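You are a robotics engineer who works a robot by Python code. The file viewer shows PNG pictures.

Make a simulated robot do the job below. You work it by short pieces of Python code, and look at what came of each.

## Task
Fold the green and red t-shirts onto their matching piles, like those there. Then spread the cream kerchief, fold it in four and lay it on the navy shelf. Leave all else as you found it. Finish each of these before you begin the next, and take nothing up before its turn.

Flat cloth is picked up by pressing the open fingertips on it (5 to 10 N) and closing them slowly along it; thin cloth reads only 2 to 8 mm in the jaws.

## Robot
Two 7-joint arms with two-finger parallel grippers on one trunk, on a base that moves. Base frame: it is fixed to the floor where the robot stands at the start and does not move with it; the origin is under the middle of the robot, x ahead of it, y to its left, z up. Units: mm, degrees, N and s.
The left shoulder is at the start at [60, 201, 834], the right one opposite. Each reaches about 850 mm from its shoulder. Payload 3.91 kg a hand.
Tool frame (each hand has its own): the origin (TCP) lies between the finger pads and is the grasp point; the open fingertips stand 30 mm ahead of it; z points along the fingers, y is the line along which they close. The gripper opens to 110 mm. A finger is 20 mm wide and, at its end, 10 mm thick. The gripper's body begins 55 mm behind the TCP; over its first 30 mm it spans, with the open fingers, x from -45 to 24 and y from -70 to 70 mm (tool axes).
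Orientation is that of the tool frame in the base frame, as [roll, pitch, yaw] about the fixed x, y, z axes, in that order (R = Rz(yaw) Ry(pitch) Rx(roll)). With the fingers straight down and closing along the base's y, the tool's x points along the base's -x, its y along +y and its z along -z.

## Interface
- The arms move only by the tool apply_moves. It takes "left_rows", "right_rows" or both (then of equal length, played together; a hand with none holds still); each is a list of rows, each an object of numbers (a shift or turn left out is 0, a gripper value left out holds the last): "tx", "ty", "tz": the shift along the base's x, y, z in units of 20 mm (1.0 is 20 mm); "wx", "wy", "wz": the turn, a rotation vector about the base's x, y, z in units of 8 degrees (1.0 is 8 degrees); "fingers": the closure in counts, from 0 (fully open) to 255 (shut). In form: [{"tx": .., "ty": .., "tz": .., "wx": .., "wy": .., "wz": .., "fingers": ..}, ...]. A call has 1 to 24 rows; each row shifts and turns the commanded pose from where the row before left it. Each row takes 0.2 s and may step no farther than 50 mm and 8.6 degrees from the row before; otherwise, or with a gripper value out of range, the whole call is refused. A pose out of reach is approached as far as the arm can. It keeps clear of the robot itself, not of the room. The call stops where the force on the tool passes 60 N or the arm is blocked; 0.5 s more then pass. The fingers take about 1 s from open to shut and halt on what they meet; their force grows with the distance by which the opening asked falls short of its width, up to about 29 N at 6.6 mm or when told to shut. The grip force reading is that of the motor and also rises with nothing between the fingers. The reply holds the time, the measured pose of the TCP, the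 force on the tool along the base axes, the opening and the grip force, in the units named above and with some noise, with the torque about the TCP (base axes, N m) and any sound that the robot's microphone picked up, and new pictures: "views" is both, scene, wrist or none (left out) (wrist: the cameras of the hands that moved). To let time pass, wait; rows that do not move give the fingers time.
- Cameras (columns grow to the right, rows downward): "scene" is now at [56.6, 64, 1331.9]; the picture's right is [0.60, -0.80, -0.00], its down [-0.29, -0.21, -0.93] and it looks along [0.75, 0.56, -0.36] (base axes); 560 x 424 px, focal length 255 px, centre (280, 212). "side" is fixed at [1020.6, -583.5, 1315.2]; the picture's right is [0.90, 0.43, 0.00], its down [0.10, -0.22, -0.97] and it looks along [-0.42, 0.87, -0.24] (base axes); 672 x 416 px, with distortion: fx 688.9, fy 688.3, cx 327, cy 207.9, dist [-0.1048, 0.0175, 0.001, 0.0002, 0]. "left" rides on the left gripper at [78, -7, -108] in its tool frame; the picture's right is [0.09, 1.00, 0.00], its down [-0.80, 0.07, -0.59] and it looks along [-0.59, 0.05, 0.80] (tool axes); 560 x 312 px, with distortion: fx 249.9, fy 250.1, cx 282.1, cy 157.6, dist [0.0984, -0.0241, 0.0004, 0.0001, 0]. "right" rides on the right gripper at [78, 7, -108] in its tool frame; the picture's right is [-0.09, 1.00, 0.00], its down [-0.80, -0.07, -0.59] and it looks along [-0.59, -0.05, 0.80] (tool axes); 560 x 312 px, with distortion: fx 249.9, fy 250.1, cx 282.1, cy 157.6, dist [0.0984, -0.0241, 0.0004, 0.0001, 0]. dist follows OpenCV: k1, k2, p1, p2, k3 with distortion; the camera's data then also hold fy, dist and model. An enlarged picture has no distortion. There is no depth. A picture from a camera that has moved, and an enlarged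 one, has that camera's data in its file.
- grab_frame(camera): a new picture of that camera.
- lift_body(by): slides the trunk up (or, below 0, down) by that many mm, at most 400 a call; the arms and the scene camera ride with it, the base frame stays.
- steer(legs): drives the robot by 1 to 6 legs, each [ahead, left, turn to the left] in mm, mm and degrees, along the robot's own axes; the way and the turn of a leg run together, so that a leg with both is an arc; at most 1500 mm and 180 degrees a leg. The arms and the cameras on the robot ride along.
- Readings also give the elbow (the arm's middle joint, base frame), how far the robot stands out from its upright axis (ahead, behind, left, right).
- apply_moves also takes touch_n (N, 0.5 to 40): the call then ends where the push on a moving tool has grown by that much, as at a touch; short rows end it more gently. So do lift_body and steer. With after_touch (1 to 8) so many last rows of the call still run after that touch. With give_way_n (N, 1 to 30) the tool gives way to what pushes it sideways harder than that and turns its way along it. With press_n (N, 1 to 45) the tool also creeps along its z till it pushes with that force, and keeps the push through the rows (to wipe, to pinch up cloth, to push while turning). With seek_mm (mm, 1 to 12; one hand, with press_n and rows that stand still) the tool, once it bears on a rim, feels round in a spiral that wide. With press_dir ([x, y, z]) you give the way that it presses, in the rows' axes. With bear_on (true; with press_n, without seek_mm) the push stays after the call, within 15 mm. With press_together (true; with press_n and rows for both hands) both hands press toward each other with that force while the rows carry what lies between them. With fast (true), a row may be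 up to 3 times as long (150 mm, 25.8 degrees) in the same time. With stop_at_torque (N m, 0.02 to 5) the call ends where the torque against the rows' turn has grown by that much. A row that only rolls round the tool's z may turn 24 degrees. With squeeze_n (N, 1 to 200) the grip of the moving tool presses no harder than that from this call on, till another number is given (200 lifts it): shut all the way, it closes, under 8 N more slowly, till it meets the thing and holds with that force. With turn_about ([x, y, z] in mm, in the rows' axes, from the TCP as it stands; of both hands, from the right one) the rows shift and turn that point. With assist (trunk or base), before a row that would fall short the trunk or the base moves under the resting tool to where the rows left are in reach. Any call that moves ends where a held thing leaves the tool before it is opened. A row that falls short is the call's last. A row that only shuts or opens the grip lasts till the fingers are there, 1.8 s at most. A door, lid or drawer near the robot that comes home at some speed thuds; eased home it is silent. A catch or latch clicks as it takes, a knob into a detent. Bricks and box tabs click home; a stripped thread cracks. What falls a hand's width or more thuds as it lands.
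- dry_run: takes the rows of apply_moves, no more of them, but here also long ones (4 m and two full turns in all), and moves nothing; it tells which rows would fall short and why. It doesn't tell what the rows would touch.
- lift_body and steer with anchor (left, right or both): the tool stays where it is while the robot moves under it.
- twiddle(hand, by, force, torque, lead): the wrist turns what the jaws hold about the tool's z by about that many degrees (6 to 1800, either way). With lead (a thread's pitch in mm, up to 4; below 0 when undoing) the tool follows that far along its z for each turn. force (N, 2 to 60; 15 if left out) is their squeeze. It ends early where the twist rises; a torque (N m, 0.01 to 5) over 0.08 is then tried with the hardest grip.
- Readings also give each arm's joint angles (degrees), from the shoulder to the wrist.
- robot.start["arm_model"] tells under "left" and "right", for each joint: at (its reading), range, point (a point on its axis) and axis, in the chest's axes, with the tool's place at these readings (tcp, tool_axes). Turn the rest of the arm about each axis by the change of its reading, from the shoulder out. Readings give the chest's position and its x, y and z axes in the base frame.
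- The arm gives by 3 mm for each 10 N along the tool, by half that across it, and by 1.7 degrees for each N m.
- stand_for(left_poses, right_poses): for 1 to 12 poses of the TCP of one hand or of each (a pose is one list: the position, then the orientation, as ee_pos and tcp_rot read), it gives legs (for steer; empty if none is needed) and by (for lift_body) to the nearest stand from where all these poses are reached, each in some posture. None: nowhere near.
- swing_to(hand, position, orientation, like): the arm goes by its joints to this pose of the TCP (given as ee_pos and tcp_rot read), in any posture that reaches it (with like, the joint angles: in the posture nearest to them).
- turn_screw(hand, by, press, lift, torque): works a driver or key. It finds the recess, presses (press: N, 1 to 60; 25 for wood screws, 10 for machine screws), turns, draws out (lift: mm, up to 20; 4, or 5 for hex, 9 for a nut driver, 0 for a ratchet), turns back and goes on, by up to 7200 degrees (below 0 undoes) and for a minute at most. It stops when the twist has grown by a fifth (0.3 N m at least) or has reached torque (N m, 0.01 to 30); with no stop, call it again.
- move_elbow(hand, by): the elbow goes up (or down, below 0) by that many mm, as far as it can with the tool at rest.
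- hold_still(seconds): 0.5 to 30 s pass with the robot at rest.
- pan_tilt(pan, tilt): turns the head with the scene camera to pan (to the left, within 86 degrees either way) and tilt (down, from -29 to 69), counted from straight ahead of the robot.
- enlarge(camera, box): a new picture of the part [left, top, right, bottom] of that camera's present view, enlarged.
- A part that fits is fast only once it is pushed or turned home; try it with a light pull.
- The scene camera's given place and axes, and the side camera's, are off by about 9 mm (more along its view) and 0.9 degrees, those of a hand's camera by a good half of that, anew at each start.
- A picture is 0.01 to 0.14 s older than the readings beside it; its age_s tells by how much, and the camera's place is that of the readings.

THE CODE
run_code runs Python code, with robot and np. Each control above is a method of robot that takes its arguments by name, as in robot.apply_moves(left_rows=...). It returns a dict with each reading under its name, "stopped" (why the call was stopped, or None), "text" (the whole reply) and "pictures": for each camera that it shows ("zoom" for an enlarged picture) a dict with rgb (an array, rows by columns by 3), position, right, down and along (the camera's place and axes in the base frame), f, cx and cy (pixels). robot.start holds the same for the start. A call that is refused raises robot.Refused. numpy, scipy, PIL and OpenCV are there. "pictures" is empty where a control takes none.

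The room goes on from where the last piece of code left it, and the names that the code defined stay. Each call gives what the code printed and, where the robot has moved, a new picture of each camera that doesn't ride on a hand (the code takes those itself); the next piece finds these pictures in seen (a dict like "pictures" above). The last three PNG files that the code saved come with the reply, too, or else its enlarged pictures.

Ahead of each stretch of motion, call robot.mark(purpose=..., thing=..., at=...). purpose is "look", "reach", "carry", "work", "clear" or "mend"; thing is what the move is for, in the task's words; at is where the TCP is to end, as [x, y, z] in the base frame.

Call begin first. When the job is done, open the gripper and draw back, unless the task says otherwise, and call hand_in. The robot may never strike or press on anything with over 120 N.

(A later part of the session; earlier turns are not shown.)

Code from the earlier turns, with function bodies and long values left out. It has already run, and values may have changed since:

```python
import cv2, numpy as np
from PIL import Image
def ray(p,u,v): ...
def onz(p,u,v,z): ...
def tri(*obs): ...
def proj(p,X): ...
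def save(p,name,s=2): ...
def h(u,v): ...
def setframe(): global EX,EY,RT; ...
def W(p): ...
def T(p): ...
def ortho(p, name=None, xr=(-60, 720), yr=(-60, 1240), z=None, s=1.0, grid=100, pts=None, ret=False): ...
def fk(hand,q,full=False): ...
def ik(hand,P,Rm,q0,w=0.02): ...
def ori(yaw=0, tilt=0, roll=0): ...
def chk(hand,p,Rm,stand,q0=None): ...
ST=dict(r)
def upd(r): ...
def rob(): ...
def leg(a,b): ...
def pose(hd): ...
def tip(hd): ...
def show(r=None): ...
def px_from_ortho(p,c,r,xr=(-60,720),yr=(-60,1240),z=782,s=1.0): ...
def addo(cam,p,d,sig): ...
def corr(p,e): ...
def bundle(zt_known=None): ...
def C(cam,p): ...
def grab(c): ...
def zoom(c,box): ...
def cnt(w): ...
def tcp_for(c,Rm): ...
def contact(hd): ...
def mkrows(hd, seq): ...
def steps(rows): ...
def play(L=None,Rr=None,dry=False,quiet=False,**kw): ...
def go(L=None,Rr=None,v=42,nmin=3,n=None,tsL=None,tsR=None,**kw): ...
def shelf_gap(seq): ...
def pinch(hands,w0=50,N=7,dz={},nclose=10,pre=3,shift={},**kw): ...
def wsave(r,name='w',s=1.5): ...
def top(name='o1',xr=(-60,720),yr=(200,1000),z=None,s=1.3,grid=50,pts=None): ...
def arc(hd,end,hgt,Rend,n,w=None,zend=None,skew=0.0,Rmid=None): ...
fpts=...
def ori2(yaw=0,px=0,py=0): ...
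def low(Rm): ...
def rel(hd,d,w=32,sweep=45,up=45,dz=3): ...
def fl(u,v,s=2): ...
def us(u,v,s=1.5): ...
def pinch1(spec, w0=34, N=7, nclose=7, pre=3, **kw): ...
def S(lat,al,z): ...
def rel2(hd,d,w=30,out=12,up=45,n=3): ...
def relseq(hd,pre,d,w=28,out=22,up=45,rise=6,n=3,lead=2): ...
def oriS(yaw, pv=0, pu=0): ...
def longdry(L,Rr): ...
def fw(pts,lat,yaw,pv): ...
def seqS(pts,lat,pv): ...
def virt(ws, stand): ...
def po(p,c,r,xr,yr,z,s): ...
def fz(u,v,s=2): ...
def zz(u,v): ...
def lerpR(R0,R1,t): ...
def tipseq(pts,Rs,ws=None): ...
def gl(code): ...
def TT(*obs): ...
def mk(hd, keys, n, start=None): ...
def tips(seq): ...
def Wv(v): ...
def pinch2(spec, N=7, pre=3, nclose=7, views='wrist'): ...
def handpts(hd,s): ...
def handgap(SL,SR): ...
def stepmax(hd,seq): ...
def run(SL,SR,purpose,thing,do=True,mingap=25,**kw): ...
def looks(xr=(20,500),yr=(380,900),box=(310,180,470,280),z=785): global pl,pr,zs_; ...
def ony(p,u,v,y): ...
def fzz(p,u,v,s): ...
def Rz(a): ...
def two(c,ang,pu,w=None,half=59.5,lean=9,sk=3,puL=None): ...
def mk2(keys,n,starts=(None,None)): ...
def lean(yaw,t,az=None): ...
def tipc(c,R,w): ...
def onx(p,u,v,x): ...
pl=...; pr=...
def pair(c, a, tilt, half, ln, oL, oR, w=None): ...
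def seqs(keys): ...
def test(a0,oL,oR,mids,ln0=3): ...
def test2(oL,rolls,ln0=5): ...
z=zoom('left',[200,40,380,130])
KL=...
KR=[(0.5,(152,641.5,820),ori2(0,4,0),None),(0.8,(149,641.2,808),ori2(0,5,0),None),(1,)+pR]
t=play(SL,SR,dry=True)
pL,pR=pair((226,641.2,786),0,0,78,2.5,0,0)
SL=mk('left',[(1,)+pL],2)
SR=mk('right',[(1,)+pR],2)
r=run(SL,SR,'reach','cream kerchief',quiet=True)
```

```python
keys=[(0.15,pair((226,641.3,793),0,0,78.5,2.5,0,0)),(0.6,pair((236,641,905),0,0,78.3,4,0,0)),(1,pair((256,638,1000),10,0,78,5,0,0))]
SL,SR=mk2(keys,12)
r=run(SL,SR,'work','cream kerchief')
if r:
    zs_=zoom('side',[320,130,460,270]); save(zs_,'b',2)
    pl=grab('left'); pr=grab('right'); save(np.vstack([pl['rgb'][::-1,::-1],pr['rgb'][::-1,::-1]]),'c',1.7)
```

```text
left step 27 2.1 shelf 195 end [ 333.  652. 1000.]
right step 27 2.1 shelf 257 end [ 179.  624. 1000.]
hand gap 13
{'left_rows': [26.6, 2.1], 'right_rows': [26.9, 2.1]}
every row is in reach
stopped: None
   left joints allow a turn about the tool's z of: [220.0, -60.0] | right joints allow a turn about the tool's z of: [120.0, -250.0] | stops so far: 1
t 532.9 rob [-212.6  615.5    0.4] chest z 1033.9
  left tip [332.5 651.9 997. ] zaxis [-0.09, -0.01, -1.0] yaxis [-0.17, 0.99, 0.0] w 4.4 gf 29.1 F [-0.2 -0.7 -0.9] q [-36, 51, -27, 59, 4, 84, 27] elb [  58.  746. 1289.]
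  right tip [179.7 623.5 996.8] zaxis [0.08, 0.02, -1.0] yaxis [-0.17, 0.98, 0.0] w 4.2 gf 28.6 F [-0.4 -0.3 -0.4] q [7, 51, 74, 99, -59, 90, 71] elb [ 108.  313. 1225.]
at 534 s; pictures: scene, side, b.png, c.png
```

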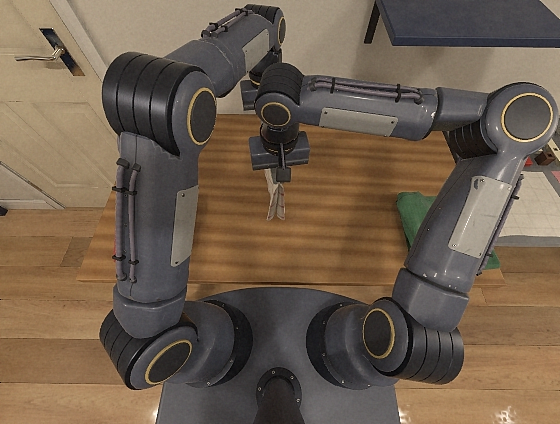

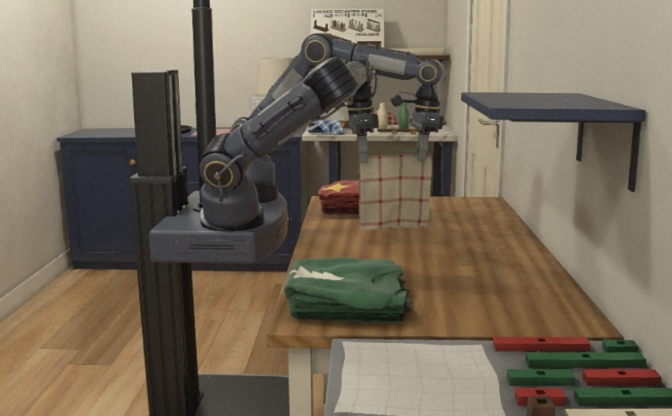

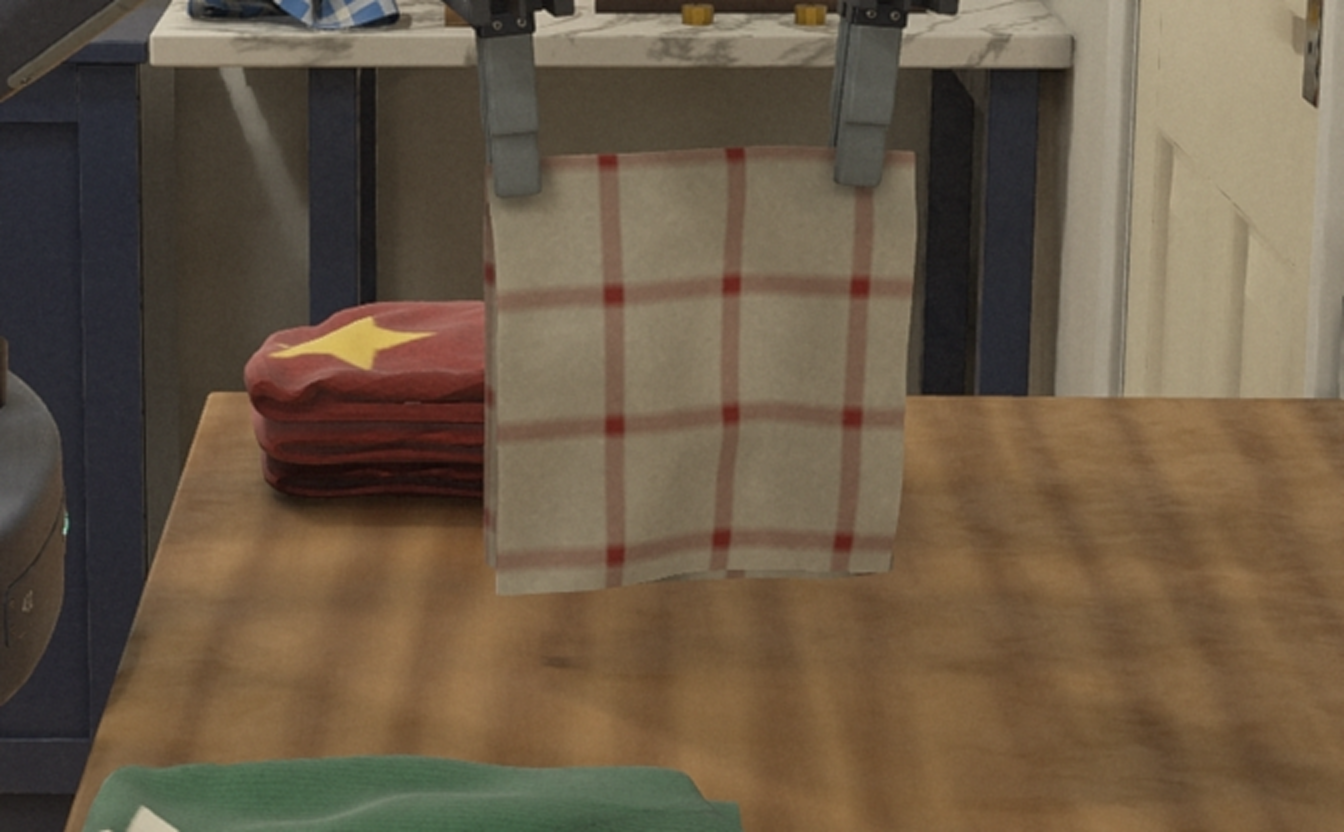

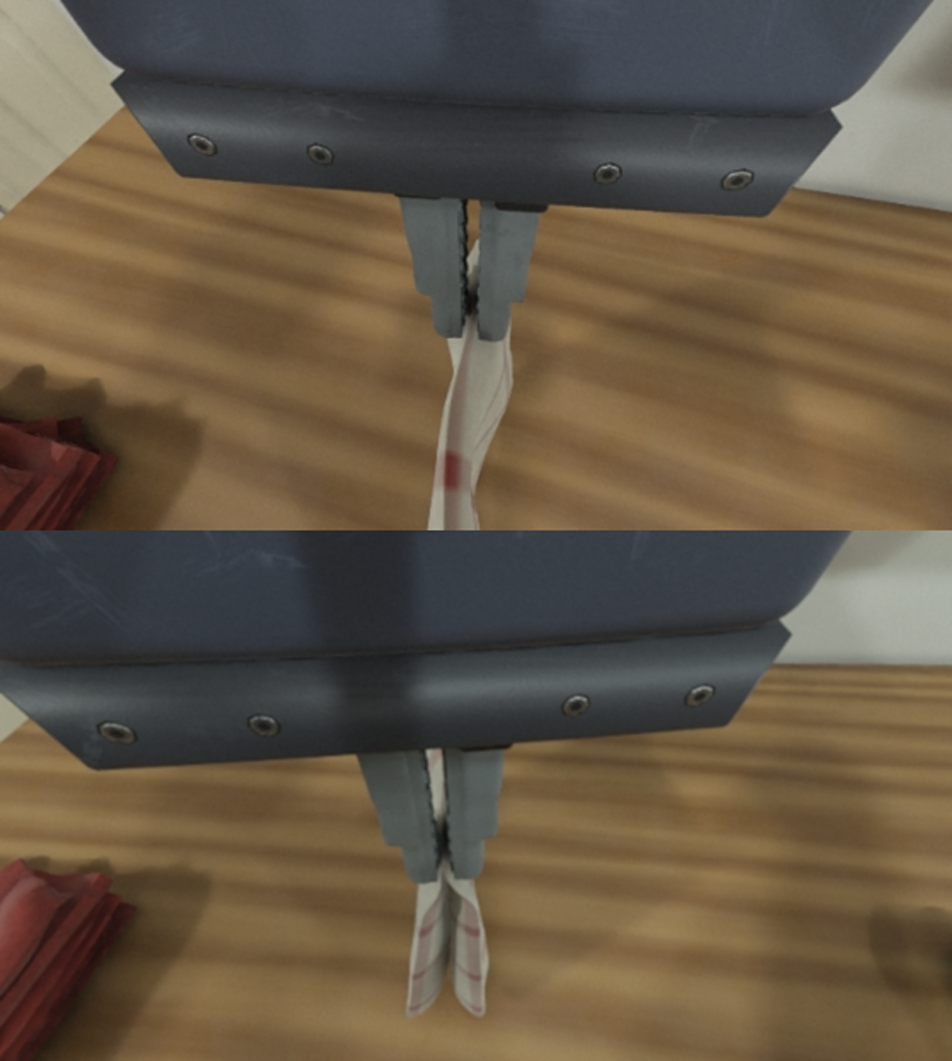

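```python
keys=[(0.3,pair((290,628,1065),36,10,78,6,0,0)),(0.65,pair((350,600,1180),68,32,78,7,0,0)),(1,pair((410,565,1292),90,58,78,7,0,0))]
SL,SR=mk2(keys,20)
r=run(SL,SR,'carry','cream kerchief')
if r and not r['stopped']:
    robot.mark(purpose='carry',thing='cream kerchief',at=W(pose('right')[0]+[0,0,108]).tolist())
    r=upd(robot.lift_body(by=min(108,ST['trunk travel left (down, up)'][1]))); show(r)
    zs_=zoom('side',[380,0,660,170]); save(zs_,'b',2)
    pl=grab('left'); pr=grab('right'); save(np.vstack([pl['rgb'][::-1,::-1],pr['rgb'][::-1,::-1]]),'c',1.7)
```

```text
left step 21 5.5 shelf 199 end [ 410.  643. 1292.]
right step 27 5.6 shelf 108 end [ 410.  487. 1292.]
hand gap 15
{'left_rows': [21.3, 5.5], 'right_rows': [26.6, 5.6]}
every row is in reach
stopped: None
   left joints allow a turn about the tool's z of: [300.0, -90.0] | right joints allow a turn about the tool's z of: [220.0, -120.0] | stops so far: 1
t 539.2 rob [-212.6  615.5    0.4] chest z 1034.1
  left tip [ 409.8  642.8 1291.8] zaxis [0.84, -0.12, -0.52] yaxis [-0.53, 0.0, -0.85] w 4.2 gf 28.9 F [ 0.6  0.2 -0.1] q [-69, 33, -58, 66, -2, 42, 106] elb [ -86.  755. 1360.]
  right tip [ 409.7  486.9 1291.6] zaxis [0.84, 0.12, -0.52] yaxis [-0.53, 0.0, -0.85] w 4.2 gf 29.4 F [-1.   1.2 -3.2] q [22, 35, 85, 72, -85, 71, -48] elb [  28.  252. 1270.]
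stopped: None
   stops so far: 1
t 541.1 rob [-212.6  615.5    0.4] chest z 1142.3
  left tip [ 409.7  643.4 1399.5] zaxis [0.84, -0.12, -0.52] yaxis [-0.53, 0.0, -0.85] w 4.2 gf 29.3 F [1.  0.3 0.1] q [-69, 32, -57, 66, -2, 42, 106] elb [ -87.  756. 1468.]
  right tip [ 409.6  487.5 1399.1] zaxis [0.84, 0.12, -0.52] yaxis [-0.53, 0.0, -0.85] w 4.2 gf 28.7 F [-0.8  1.  -3.2] q [22, 36, 86, 72, -86, 72, -48] elb [  30.  251. 1376.]
at 542 s; pictures: scene, side, b.png, c.png
```

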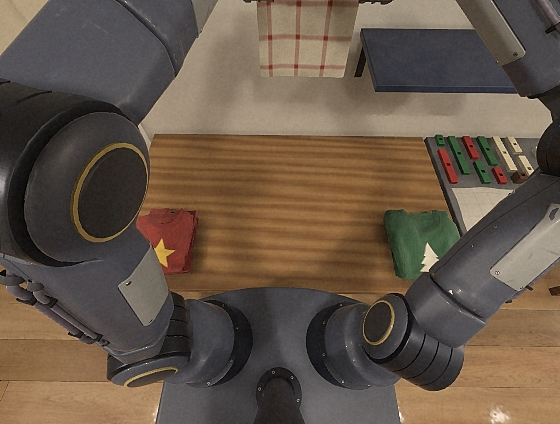

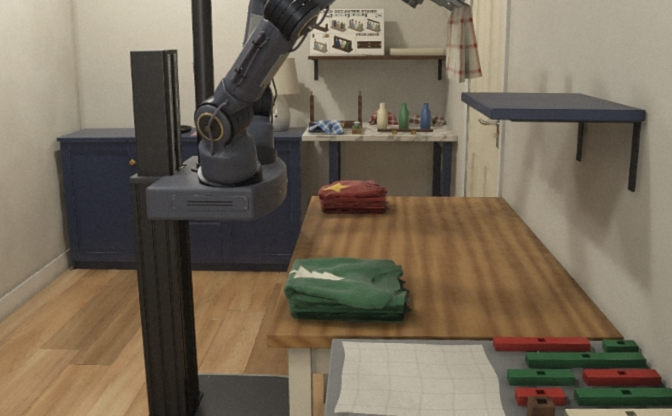

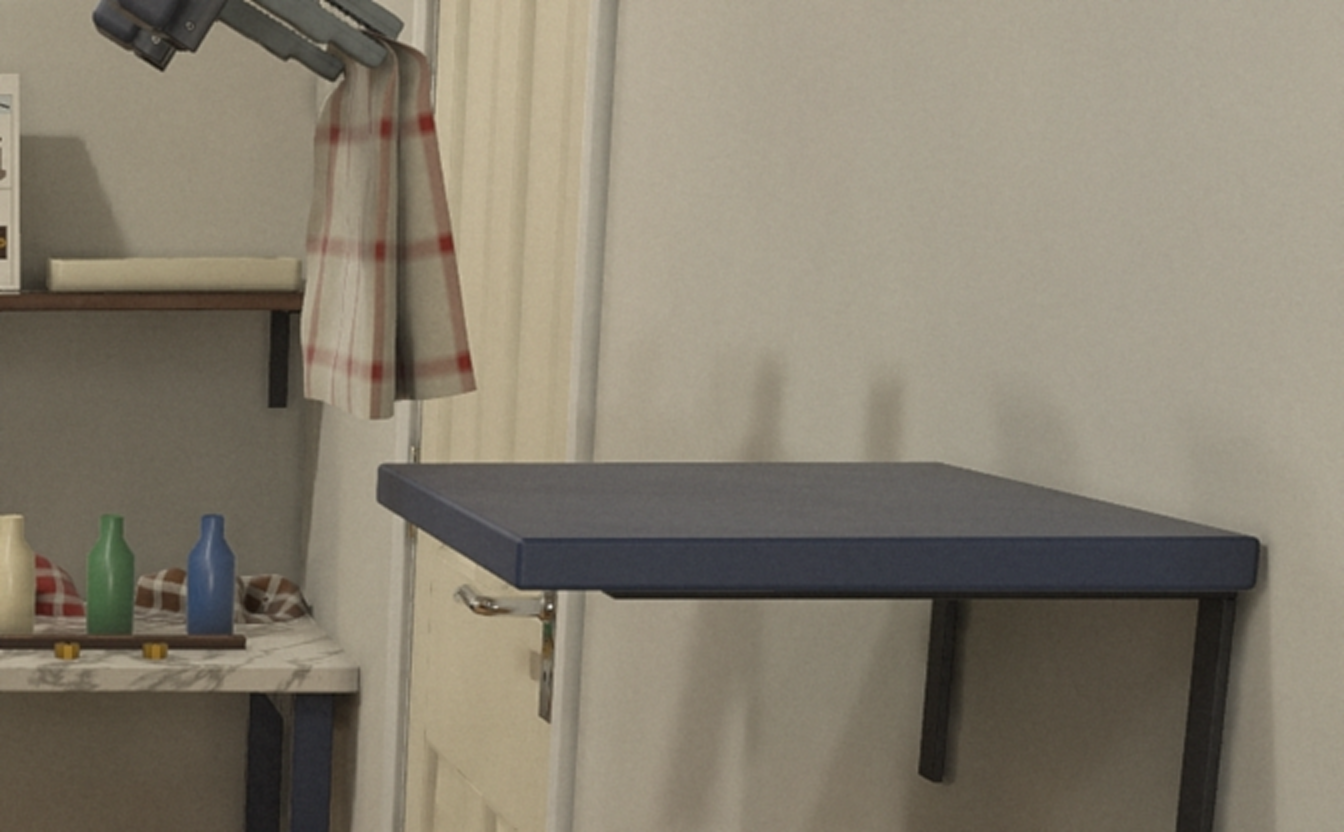

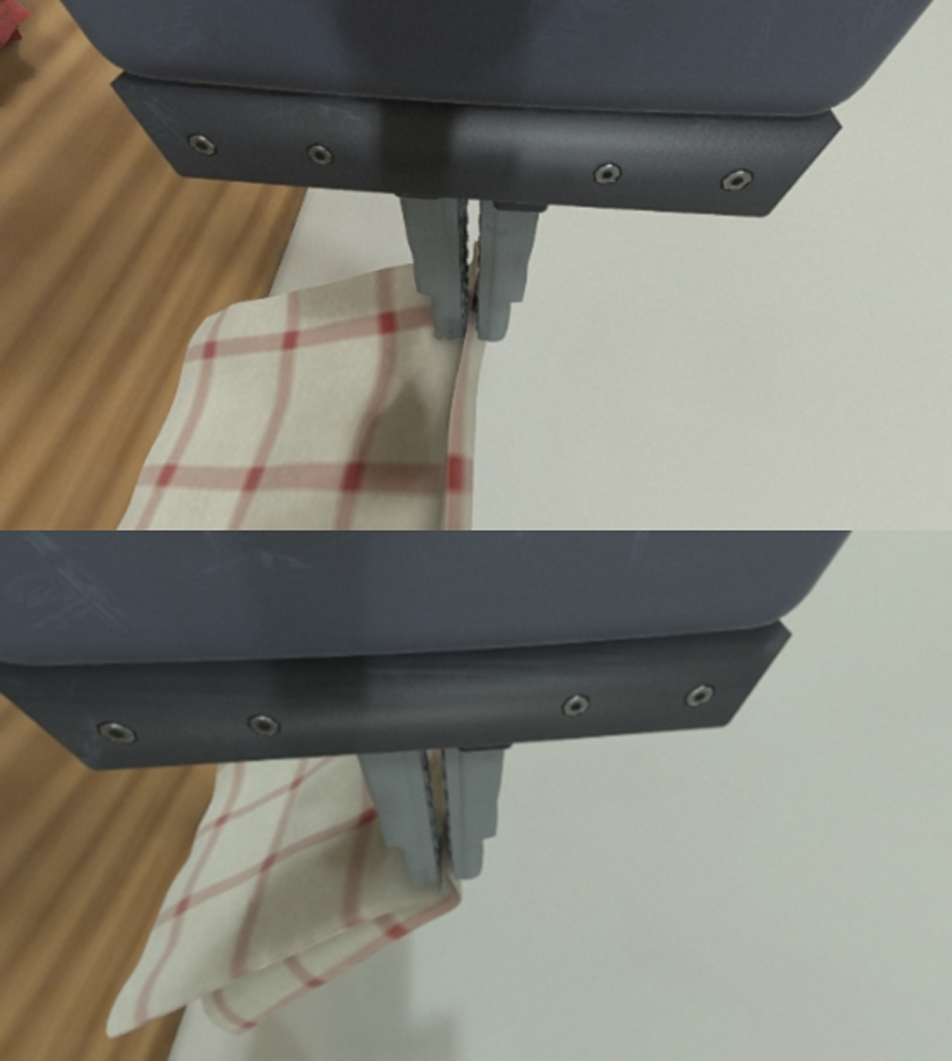

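```python
print('tip px',proj(zs_,W([tip('right')]))*2)
b1=ony(zs_,385/2,418/2,474); b2=ony(zs_,474/2,390/2,478); print(b1,b2, 'shelf corner',ony(zs_,385/2,464/2,383),ony(zs_,520/2,539/2,7),ony(zs_,1258/2,538/2,7),ony(zs_,940/2,463/2,383))
if min(b1[2],b2[2])>1208:
    robot.mark(purpose='carry',thing='cream kerchief',at=W(pose('right')[0]+[50,-214,0]).tolist())
    r=upd(robot.steer(legs=[leg(rob(),[-162,402,0])])); show(r)
    zs_=zoom('side',[400,0,672,170]); save(zs_,'b',2)
    pl=grab('left'); pr=grab('right'); save(np.vstack([pl['rgb'][::-1,::-1],pr['rgb'][::-1,::-1]]),'c',1.7)
```

```text
tip px [[386.5  41.3]]
[ 414.9  474.  1213.4] [ 460.   478.  1227.2] shelf corner [ 402.9  383.  1197. ] [ 400.2    7.  1197.6] [ 667.7    7.  1198.1] [ 667.8  383.  1197.2]
stopped: None
   stops so far: 1
t 544.1 rob [-164.8  403.1   -0.3] chest z 1142.3
  left tip [ 459.6  423.5 1399.6] zaxis [0.84, -0.12, -0.52] yaxis [-0.53, 0.01, -0.85] w 4.2 gf 29.2 F [ 1.   0.1 -0.1] q [-69, 33, -57, 66, -2, 42, 106] elb [ -36.  540. 1468.]
  right tip [ 457.9  267.4 1399.8] zaxis [0.84, 0.12, -0.53] yaxis [-0.53, 0.01, -0.85] w 4.2 gf 28.7 F [-1.1  1.2 -3. ] q [22, 36, 86, 72, -86, 72, -48] elb [  78.   34. 1376.]
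at 545 s; pictures: scene, side, b.png, c.png
```

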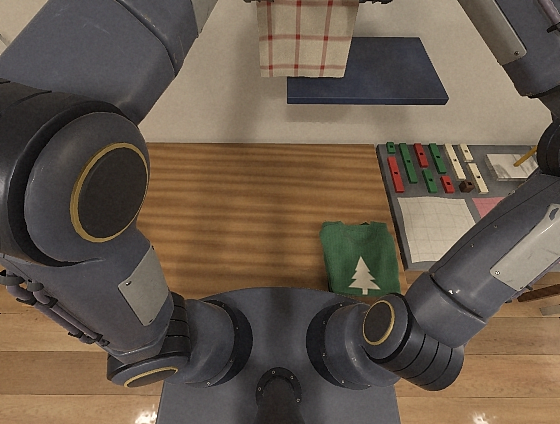

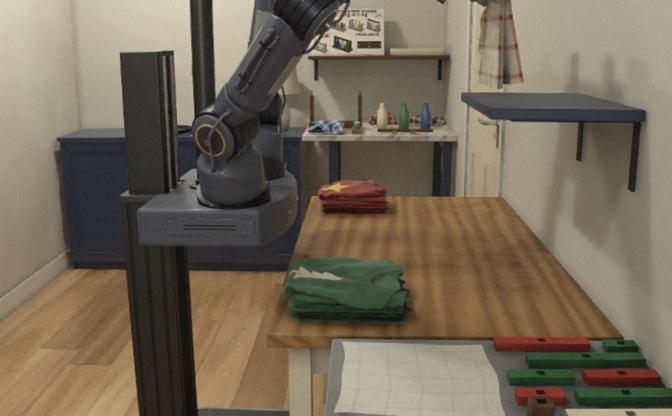

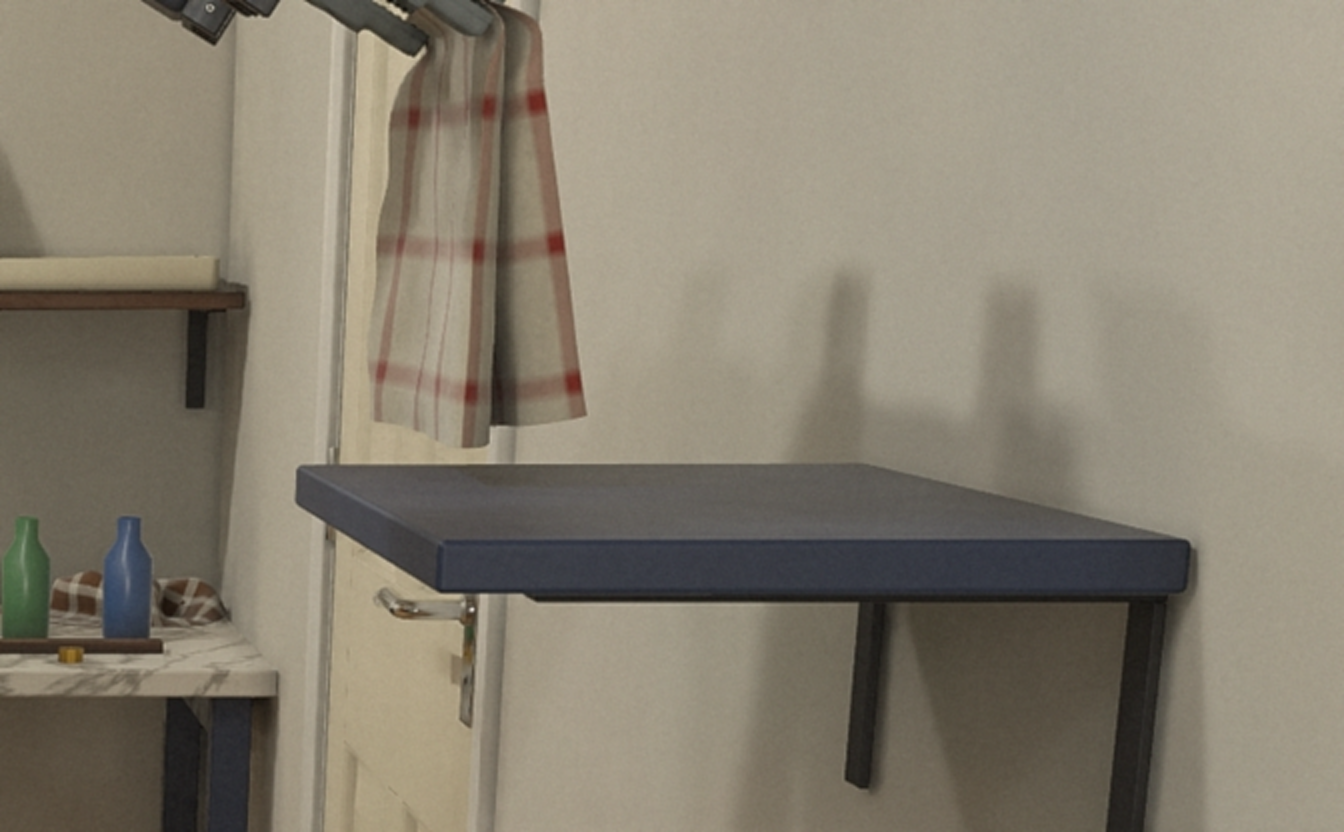

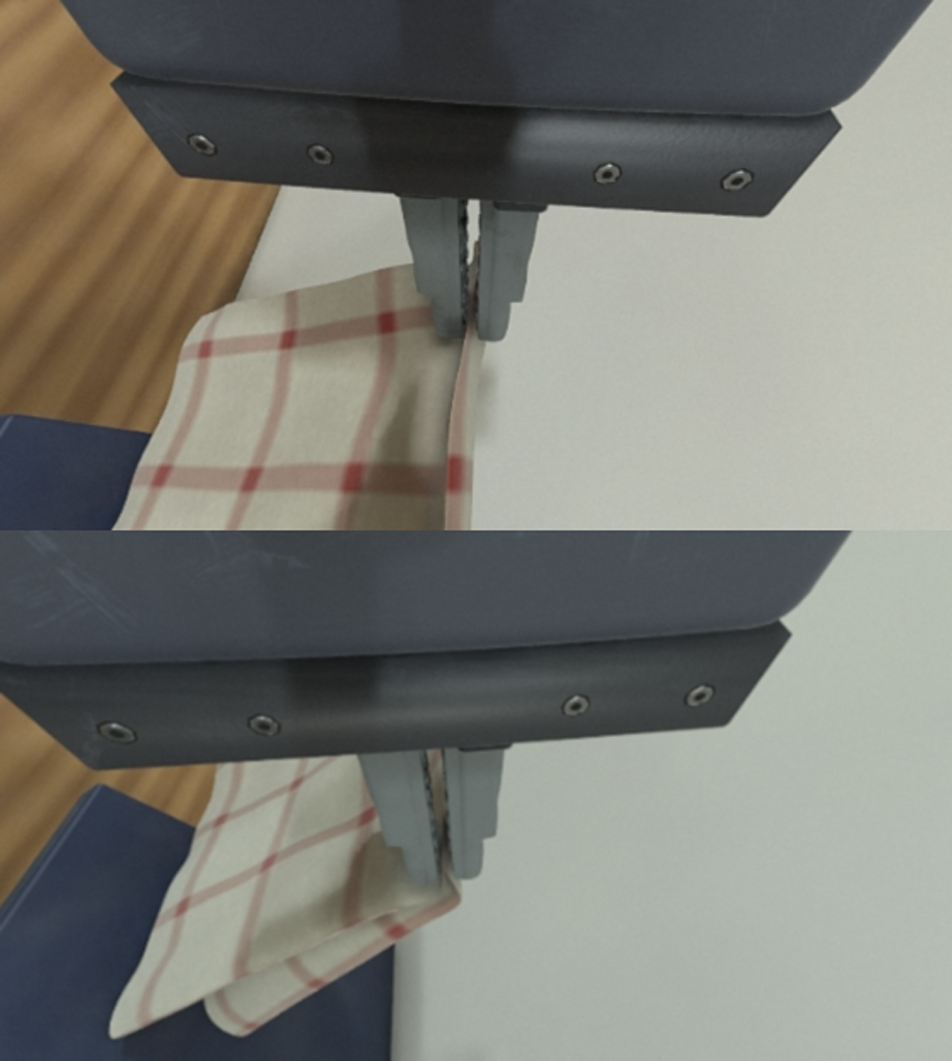

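```python
keys=[(0.5,pair((545,285,1400),90,68,78,8,0,0)),(1,pair((622,245,1394),90,77,78,9,0,0))]
SL,SR=mk2(keys,11)
r=run(SL,SR,'carry','cream kerchief')
if r:
    zs_=zoom('side',[440,0,672,140]); save(zs_,'b',2)
    pl=grab('left'); pr=grab('right'); save(np.vstack([pl['rgb'][::-1,::-1],pr['rgb'][::-1,::-1]]),'c',1.7)
```

```text
left step 25 1.8 shelf 130 end [ 622.  323. 1394.]
right step 25 1.8 shelf 130 end [ 622.  167. 1394.]
hand gap 27
{'left_rows': [24.9, 1.8], 'right_rows': [25.3, 1.8]}
every row is in reach
stopped: None
   left joints allow a turn about the tool's z of: [300.0, -70.0] | right joints allow a turn about the tool's z of: [250.0, -100.0] | stops so far: 1
t 548.2 rob [-164.8  403.2   -0.3] chest z 1142.3
  left tip [ 622.1  323.  1393.8] zaxis [0.96, -0.16, -0.22] yaxis [-0.23, -0.0, -0.97] w 4.2 gf 28.6 F [0.8 0.5 0.9] q [-45, 62, -51, 30, 5, 30, 111] elb [ 107.  459. 1366.]
  right tip [ 622.4  167.7 1393.9] zaxis [0.96, 0.16, -0.22] yaxis [-0.22, 0.0, -0.98] w 3.9 gf 29.6 F [-0.7  1.7 -3.1] q [24, 52, 84, 52, -96, 43, -70] elb [ 138.   24. 1301.]
at 549 s; pictures: scene, side, b.png, c.png
```

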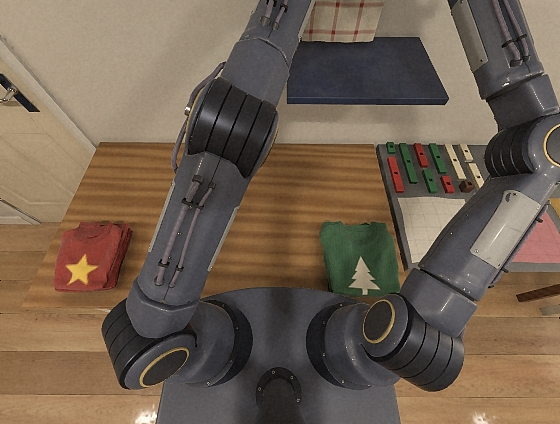

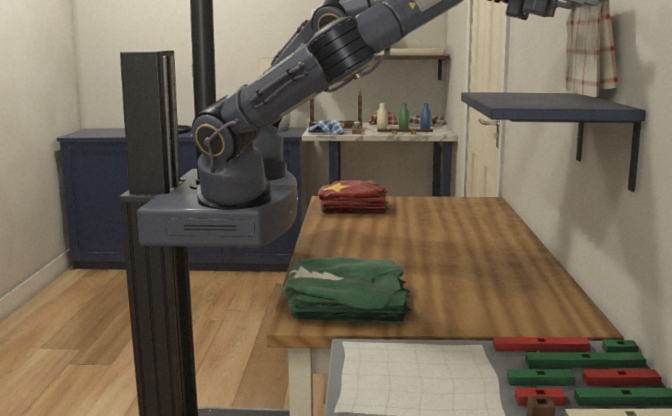

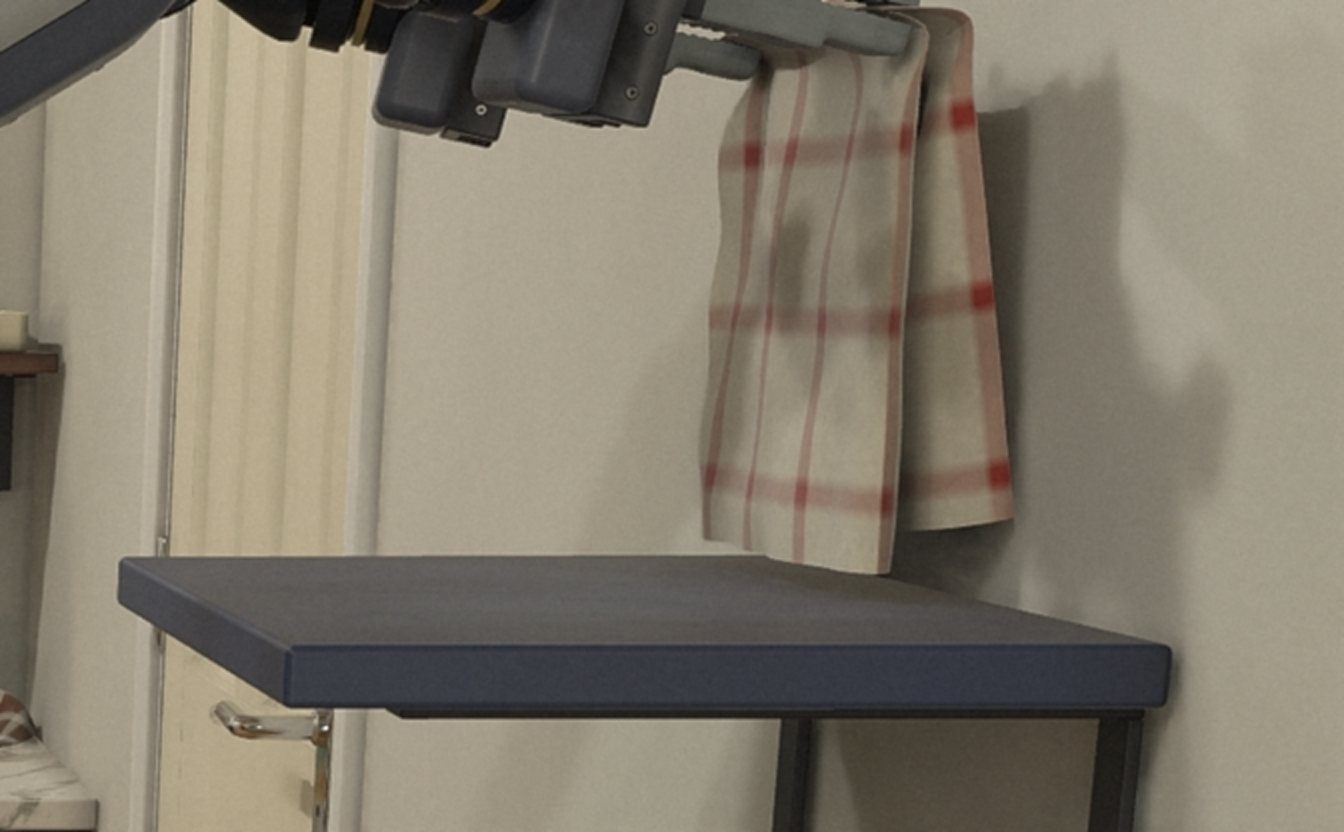

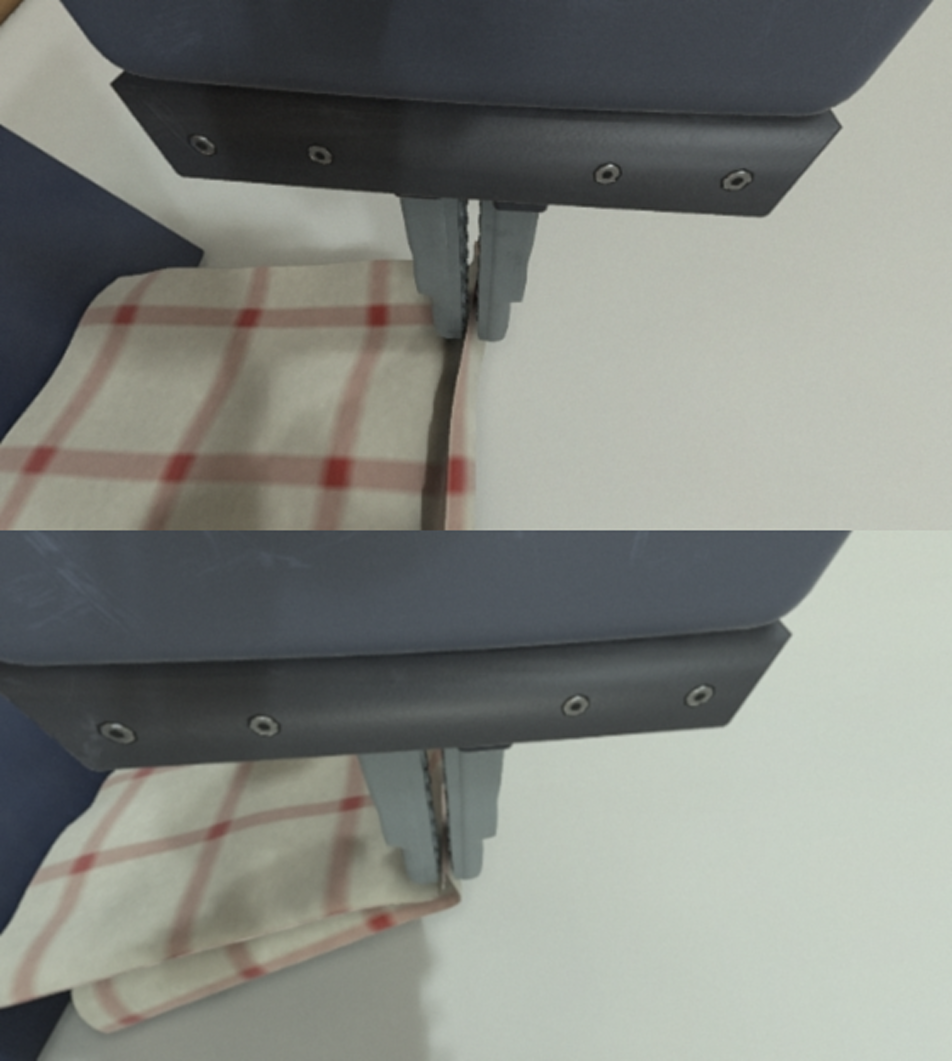

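```python
print(ony(zs_,880/2,573/2,153),ony(zs_,705/2,540/2,345),ony(zs_,1012/2,518/2,158))
path=[(0.14,(608,1383),75),(0.36,(564,1353),68),(0.68,(499,1288),54),(1,(444,1229),42)]
keys=[(t,pair((x,245,z),90,tl_,78,ln,0,0)) for (t,(x,z),tl_),ln in zip(path,(9,8,7,6))]
SL,SR=mk2(keys,15)
r=run(SL,SR,'carry','cream kerchief',mingap=8)
if r:
    zs_=zoom('side',[440,20,660,140]); save(zs_,'b',2)
    pl=grab('left'); pr=grab('right'); save(np.vstack([pl['rgb'][::-1,::-1],pr['rgb'][::-1,::-1]]),'c',1.7)
    zc=zoom('scene',[270,10,460,120]); save(zc,'a',2)
```

```text
[ 627.2  153.  1208.8] [ 622.5  345.  1206.5] [ 671.7  158.  1227.1]
left step 21 2.9 shelf 13 end [ 444.  323. 1229.]
right step 21 2.9 shelf 13 end [ 444.  167. 1229.]
hand gap 22
{'left_rows': [20.9, 2.9], 'right_rows': [20.9, 2.9]}
every row is in reach
stopped: None
   left joints allow a turn about the tool's z of: [320.0, -80.0] | right joints allow a turn about the tool's z of: [240.0, -120.0] | stops so far: 1
t 553.7 rob [-164.8  403.2   -0.3] chest z 1142.3
  left tip [ 443.5  323.9 1229.3] zaxis [0.67, -0.11, -0.73] yaxis [-0.74, -0.0, -0.67] w 3.9 gf 29.2 F [ 0.8 -0.3 -0.1] q [-67, 48, -51, 71, 5, 43, 115] elb [  -6.  464. 1436.]
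  right tip [ 444.7  166.9 1228.8] zaxis [0.66, 0.11, -0.74] yaxis [-0.74, -0.0, -0.67] w 3.9 gf 29.1 F [-1.2  1.4 -2.7] q [47, 42, 90, 87, -78, 68, -53] elb [  49.  -41. 1324.]
at 554 s; pictures: scene, side, b.png, c.png, a.png
```

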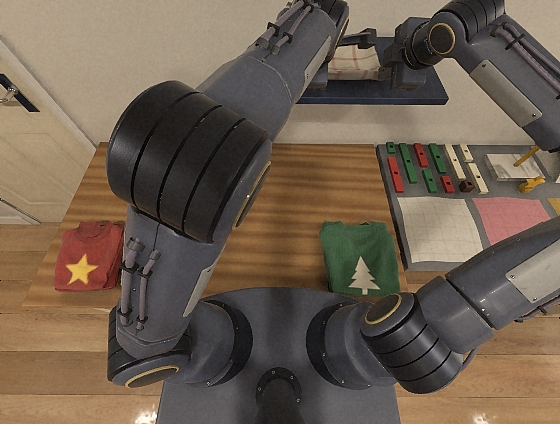

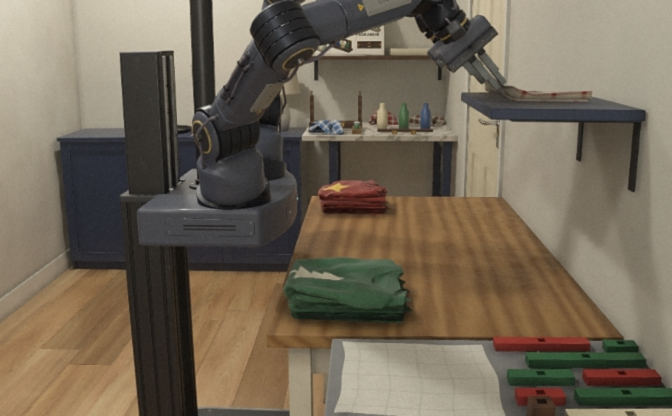

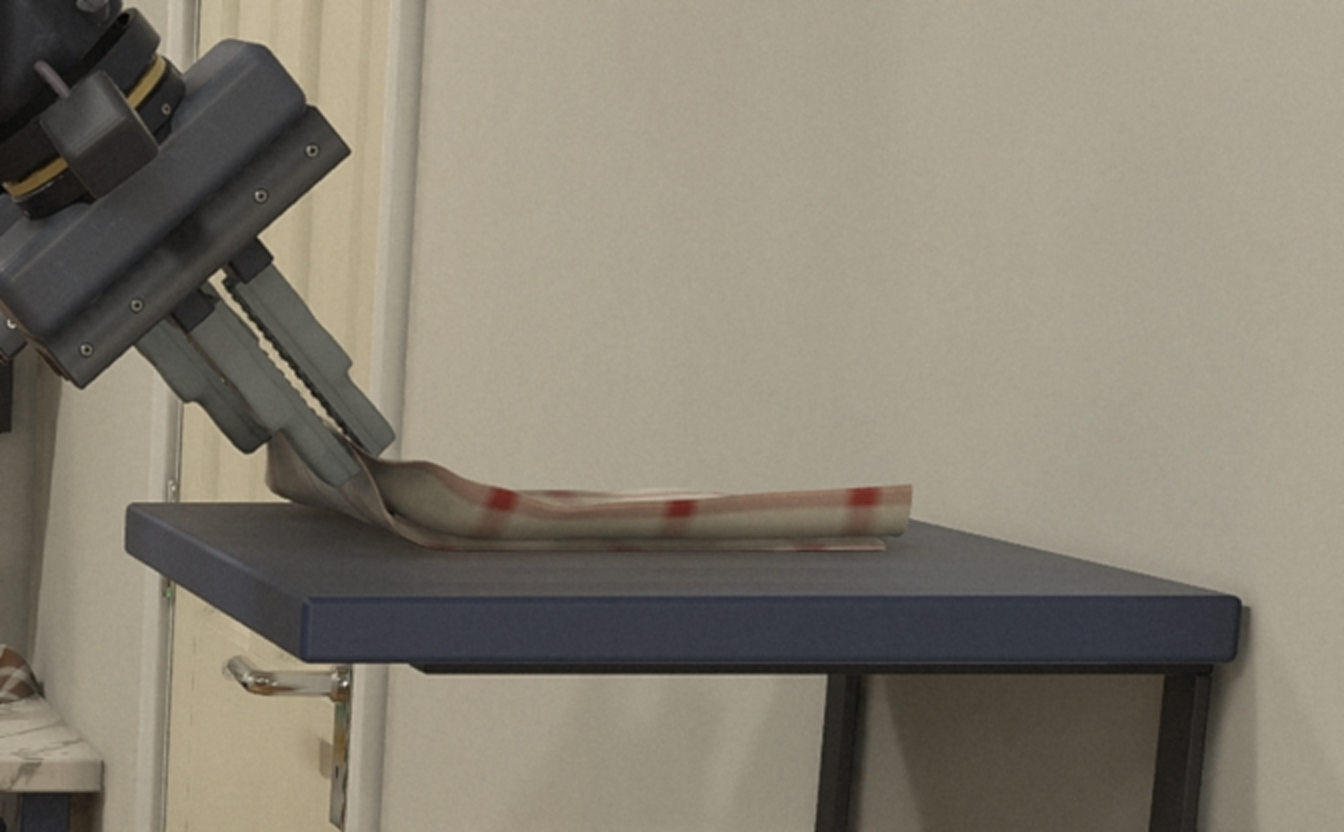

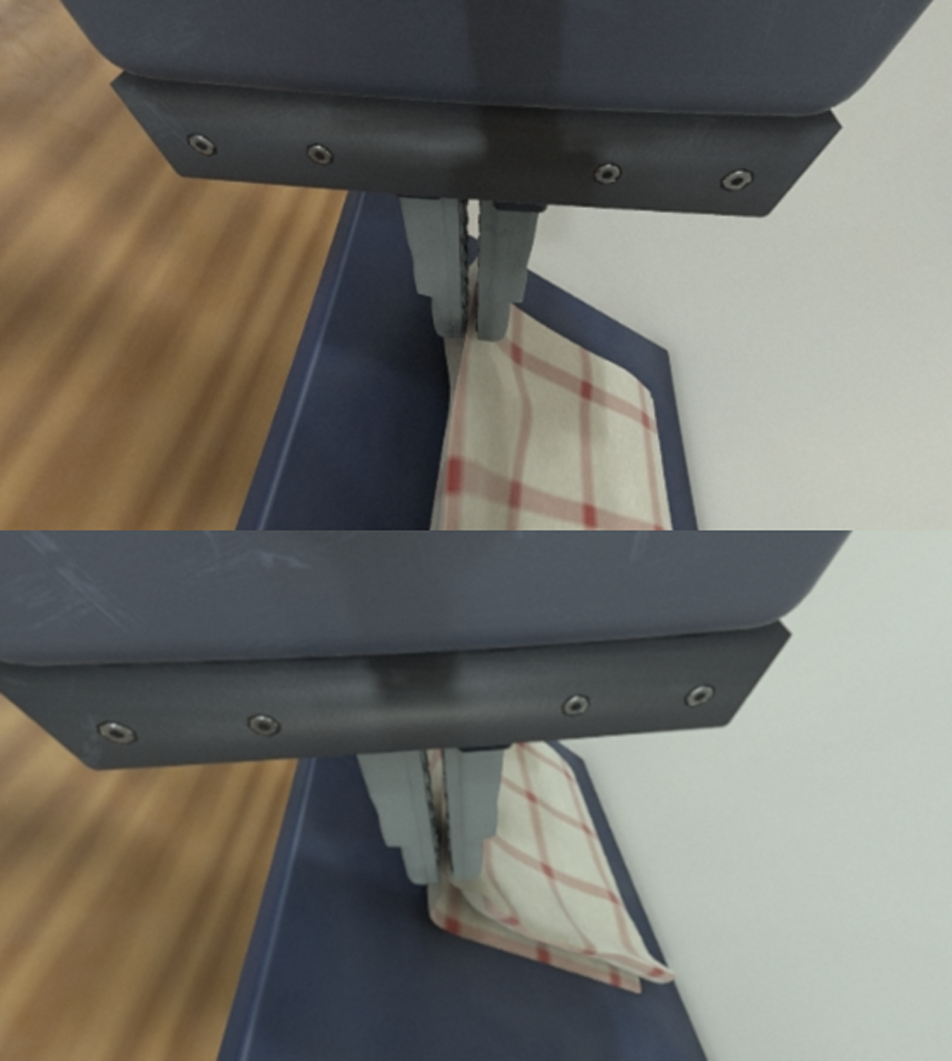

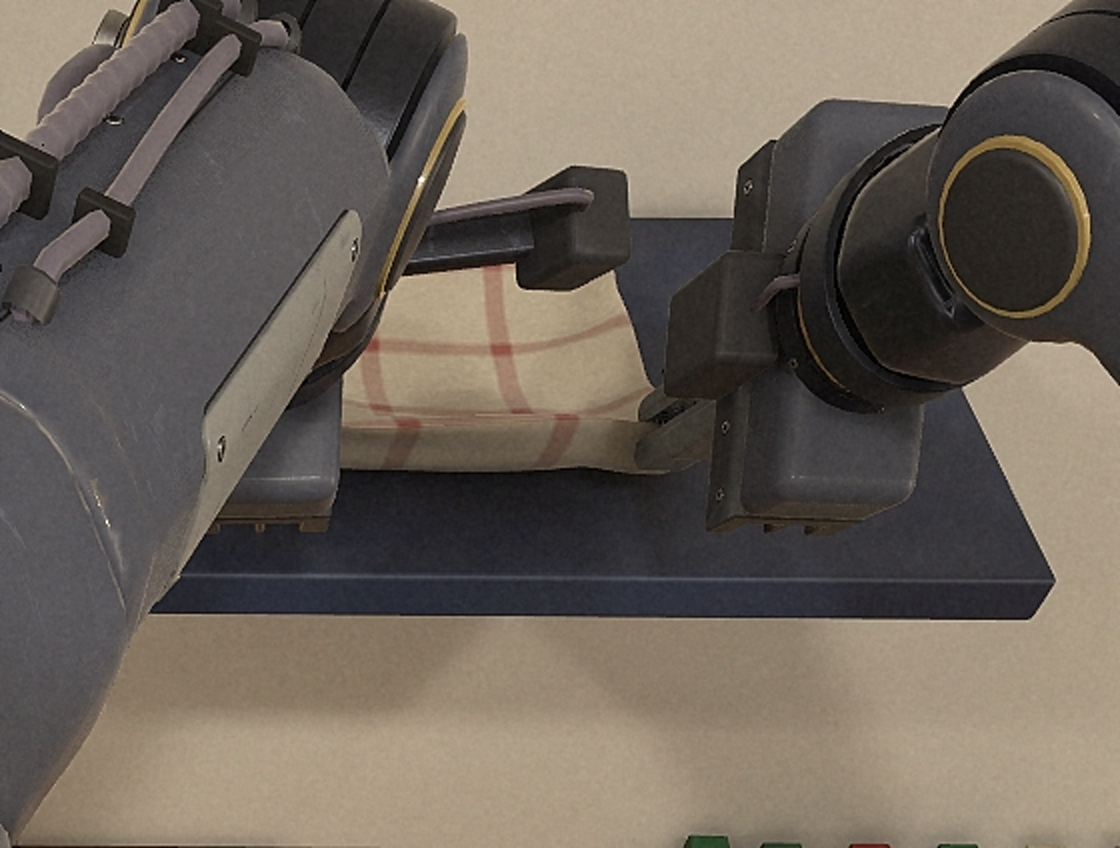

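```python
keys=[(0.1,pair((440,245,1224),90,42,78,6,0,0,5)),(0.28,pair((434,245,1223),90,42,78,6,0,0,20)),(0.52,pair((402,245,1246),90,42,80,6,0,0,30)),(1,pair((290,262,1300),90,42,125,4,0,0,70))]
SL,SR=mk2(keys,15)
print([round(float((p+30*R_[:,2]+((w or 4)/2+10)*R_[:,1])[2])) for p,R_,w in SL])
r=run(SL,SR,'clear','cream kerchief',mingap=0)
if r:
    zs_=zoom('side',[450,50,660,140]); save(zs_,'b',2)
    pl=grab('left'); pr=grab('right'); save(np.vstack([pl['rgb'][::-1,::-1],pr['rgb'][::-1,::-1]]),'c',1.7)
    zc=zoom('scene',[270,10,460,120]); save(zc,'a',2)
```

```text
[1217, 1214, 1212, 1210, 1211, 1216, 1224, 1230, 1237, 1244, 1253, 1260, 1266, 1270, 1270]
left step 26 0.3 shelf 7 end [ 290.  387. 1300.]
right step 24 0.3 shelf 7 end [ 290.  137. 1300.]
hand gap 22
{'left_rows': [26.0, 0.3], 'right_rows': [23.8, 0.3]}
every row is in reach
stopped: None
   left joints allow a turn about the tool's z of: [320.0, -60.0] | right joints allow a turn about the tool's z of: [240.0, -120.0] | stops so far: 1
t 557.0 rob [-164.8  403.3   -0.3] chest z 1141.9
  left tip [ 289.4  387.2 1300. ] zaxis [0.67, -0.07, -0.74] yaxis [-0.75, 0.0, -0.67] w 69.9 gf 0.2 F [ 0.5  0.4 -0.3] q [-103, 28, -72, 92, -11, 52, 126] elb [-138.  562. 1476.]
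  right tip [ 290.   137.1 1300.2] zaxis [0.67, 0.07, -0.74] yaxis [-0.74, 0.0, -0.67] w 69.7 gf 0.1 F [-0.9  0.4 -2.4] q [80, 34, 129, 101, -66, 81, -52] elb [ -72.  -73. 1340.]
at 557 s; pictures: scene, side, b.png, c.png, a.png
```

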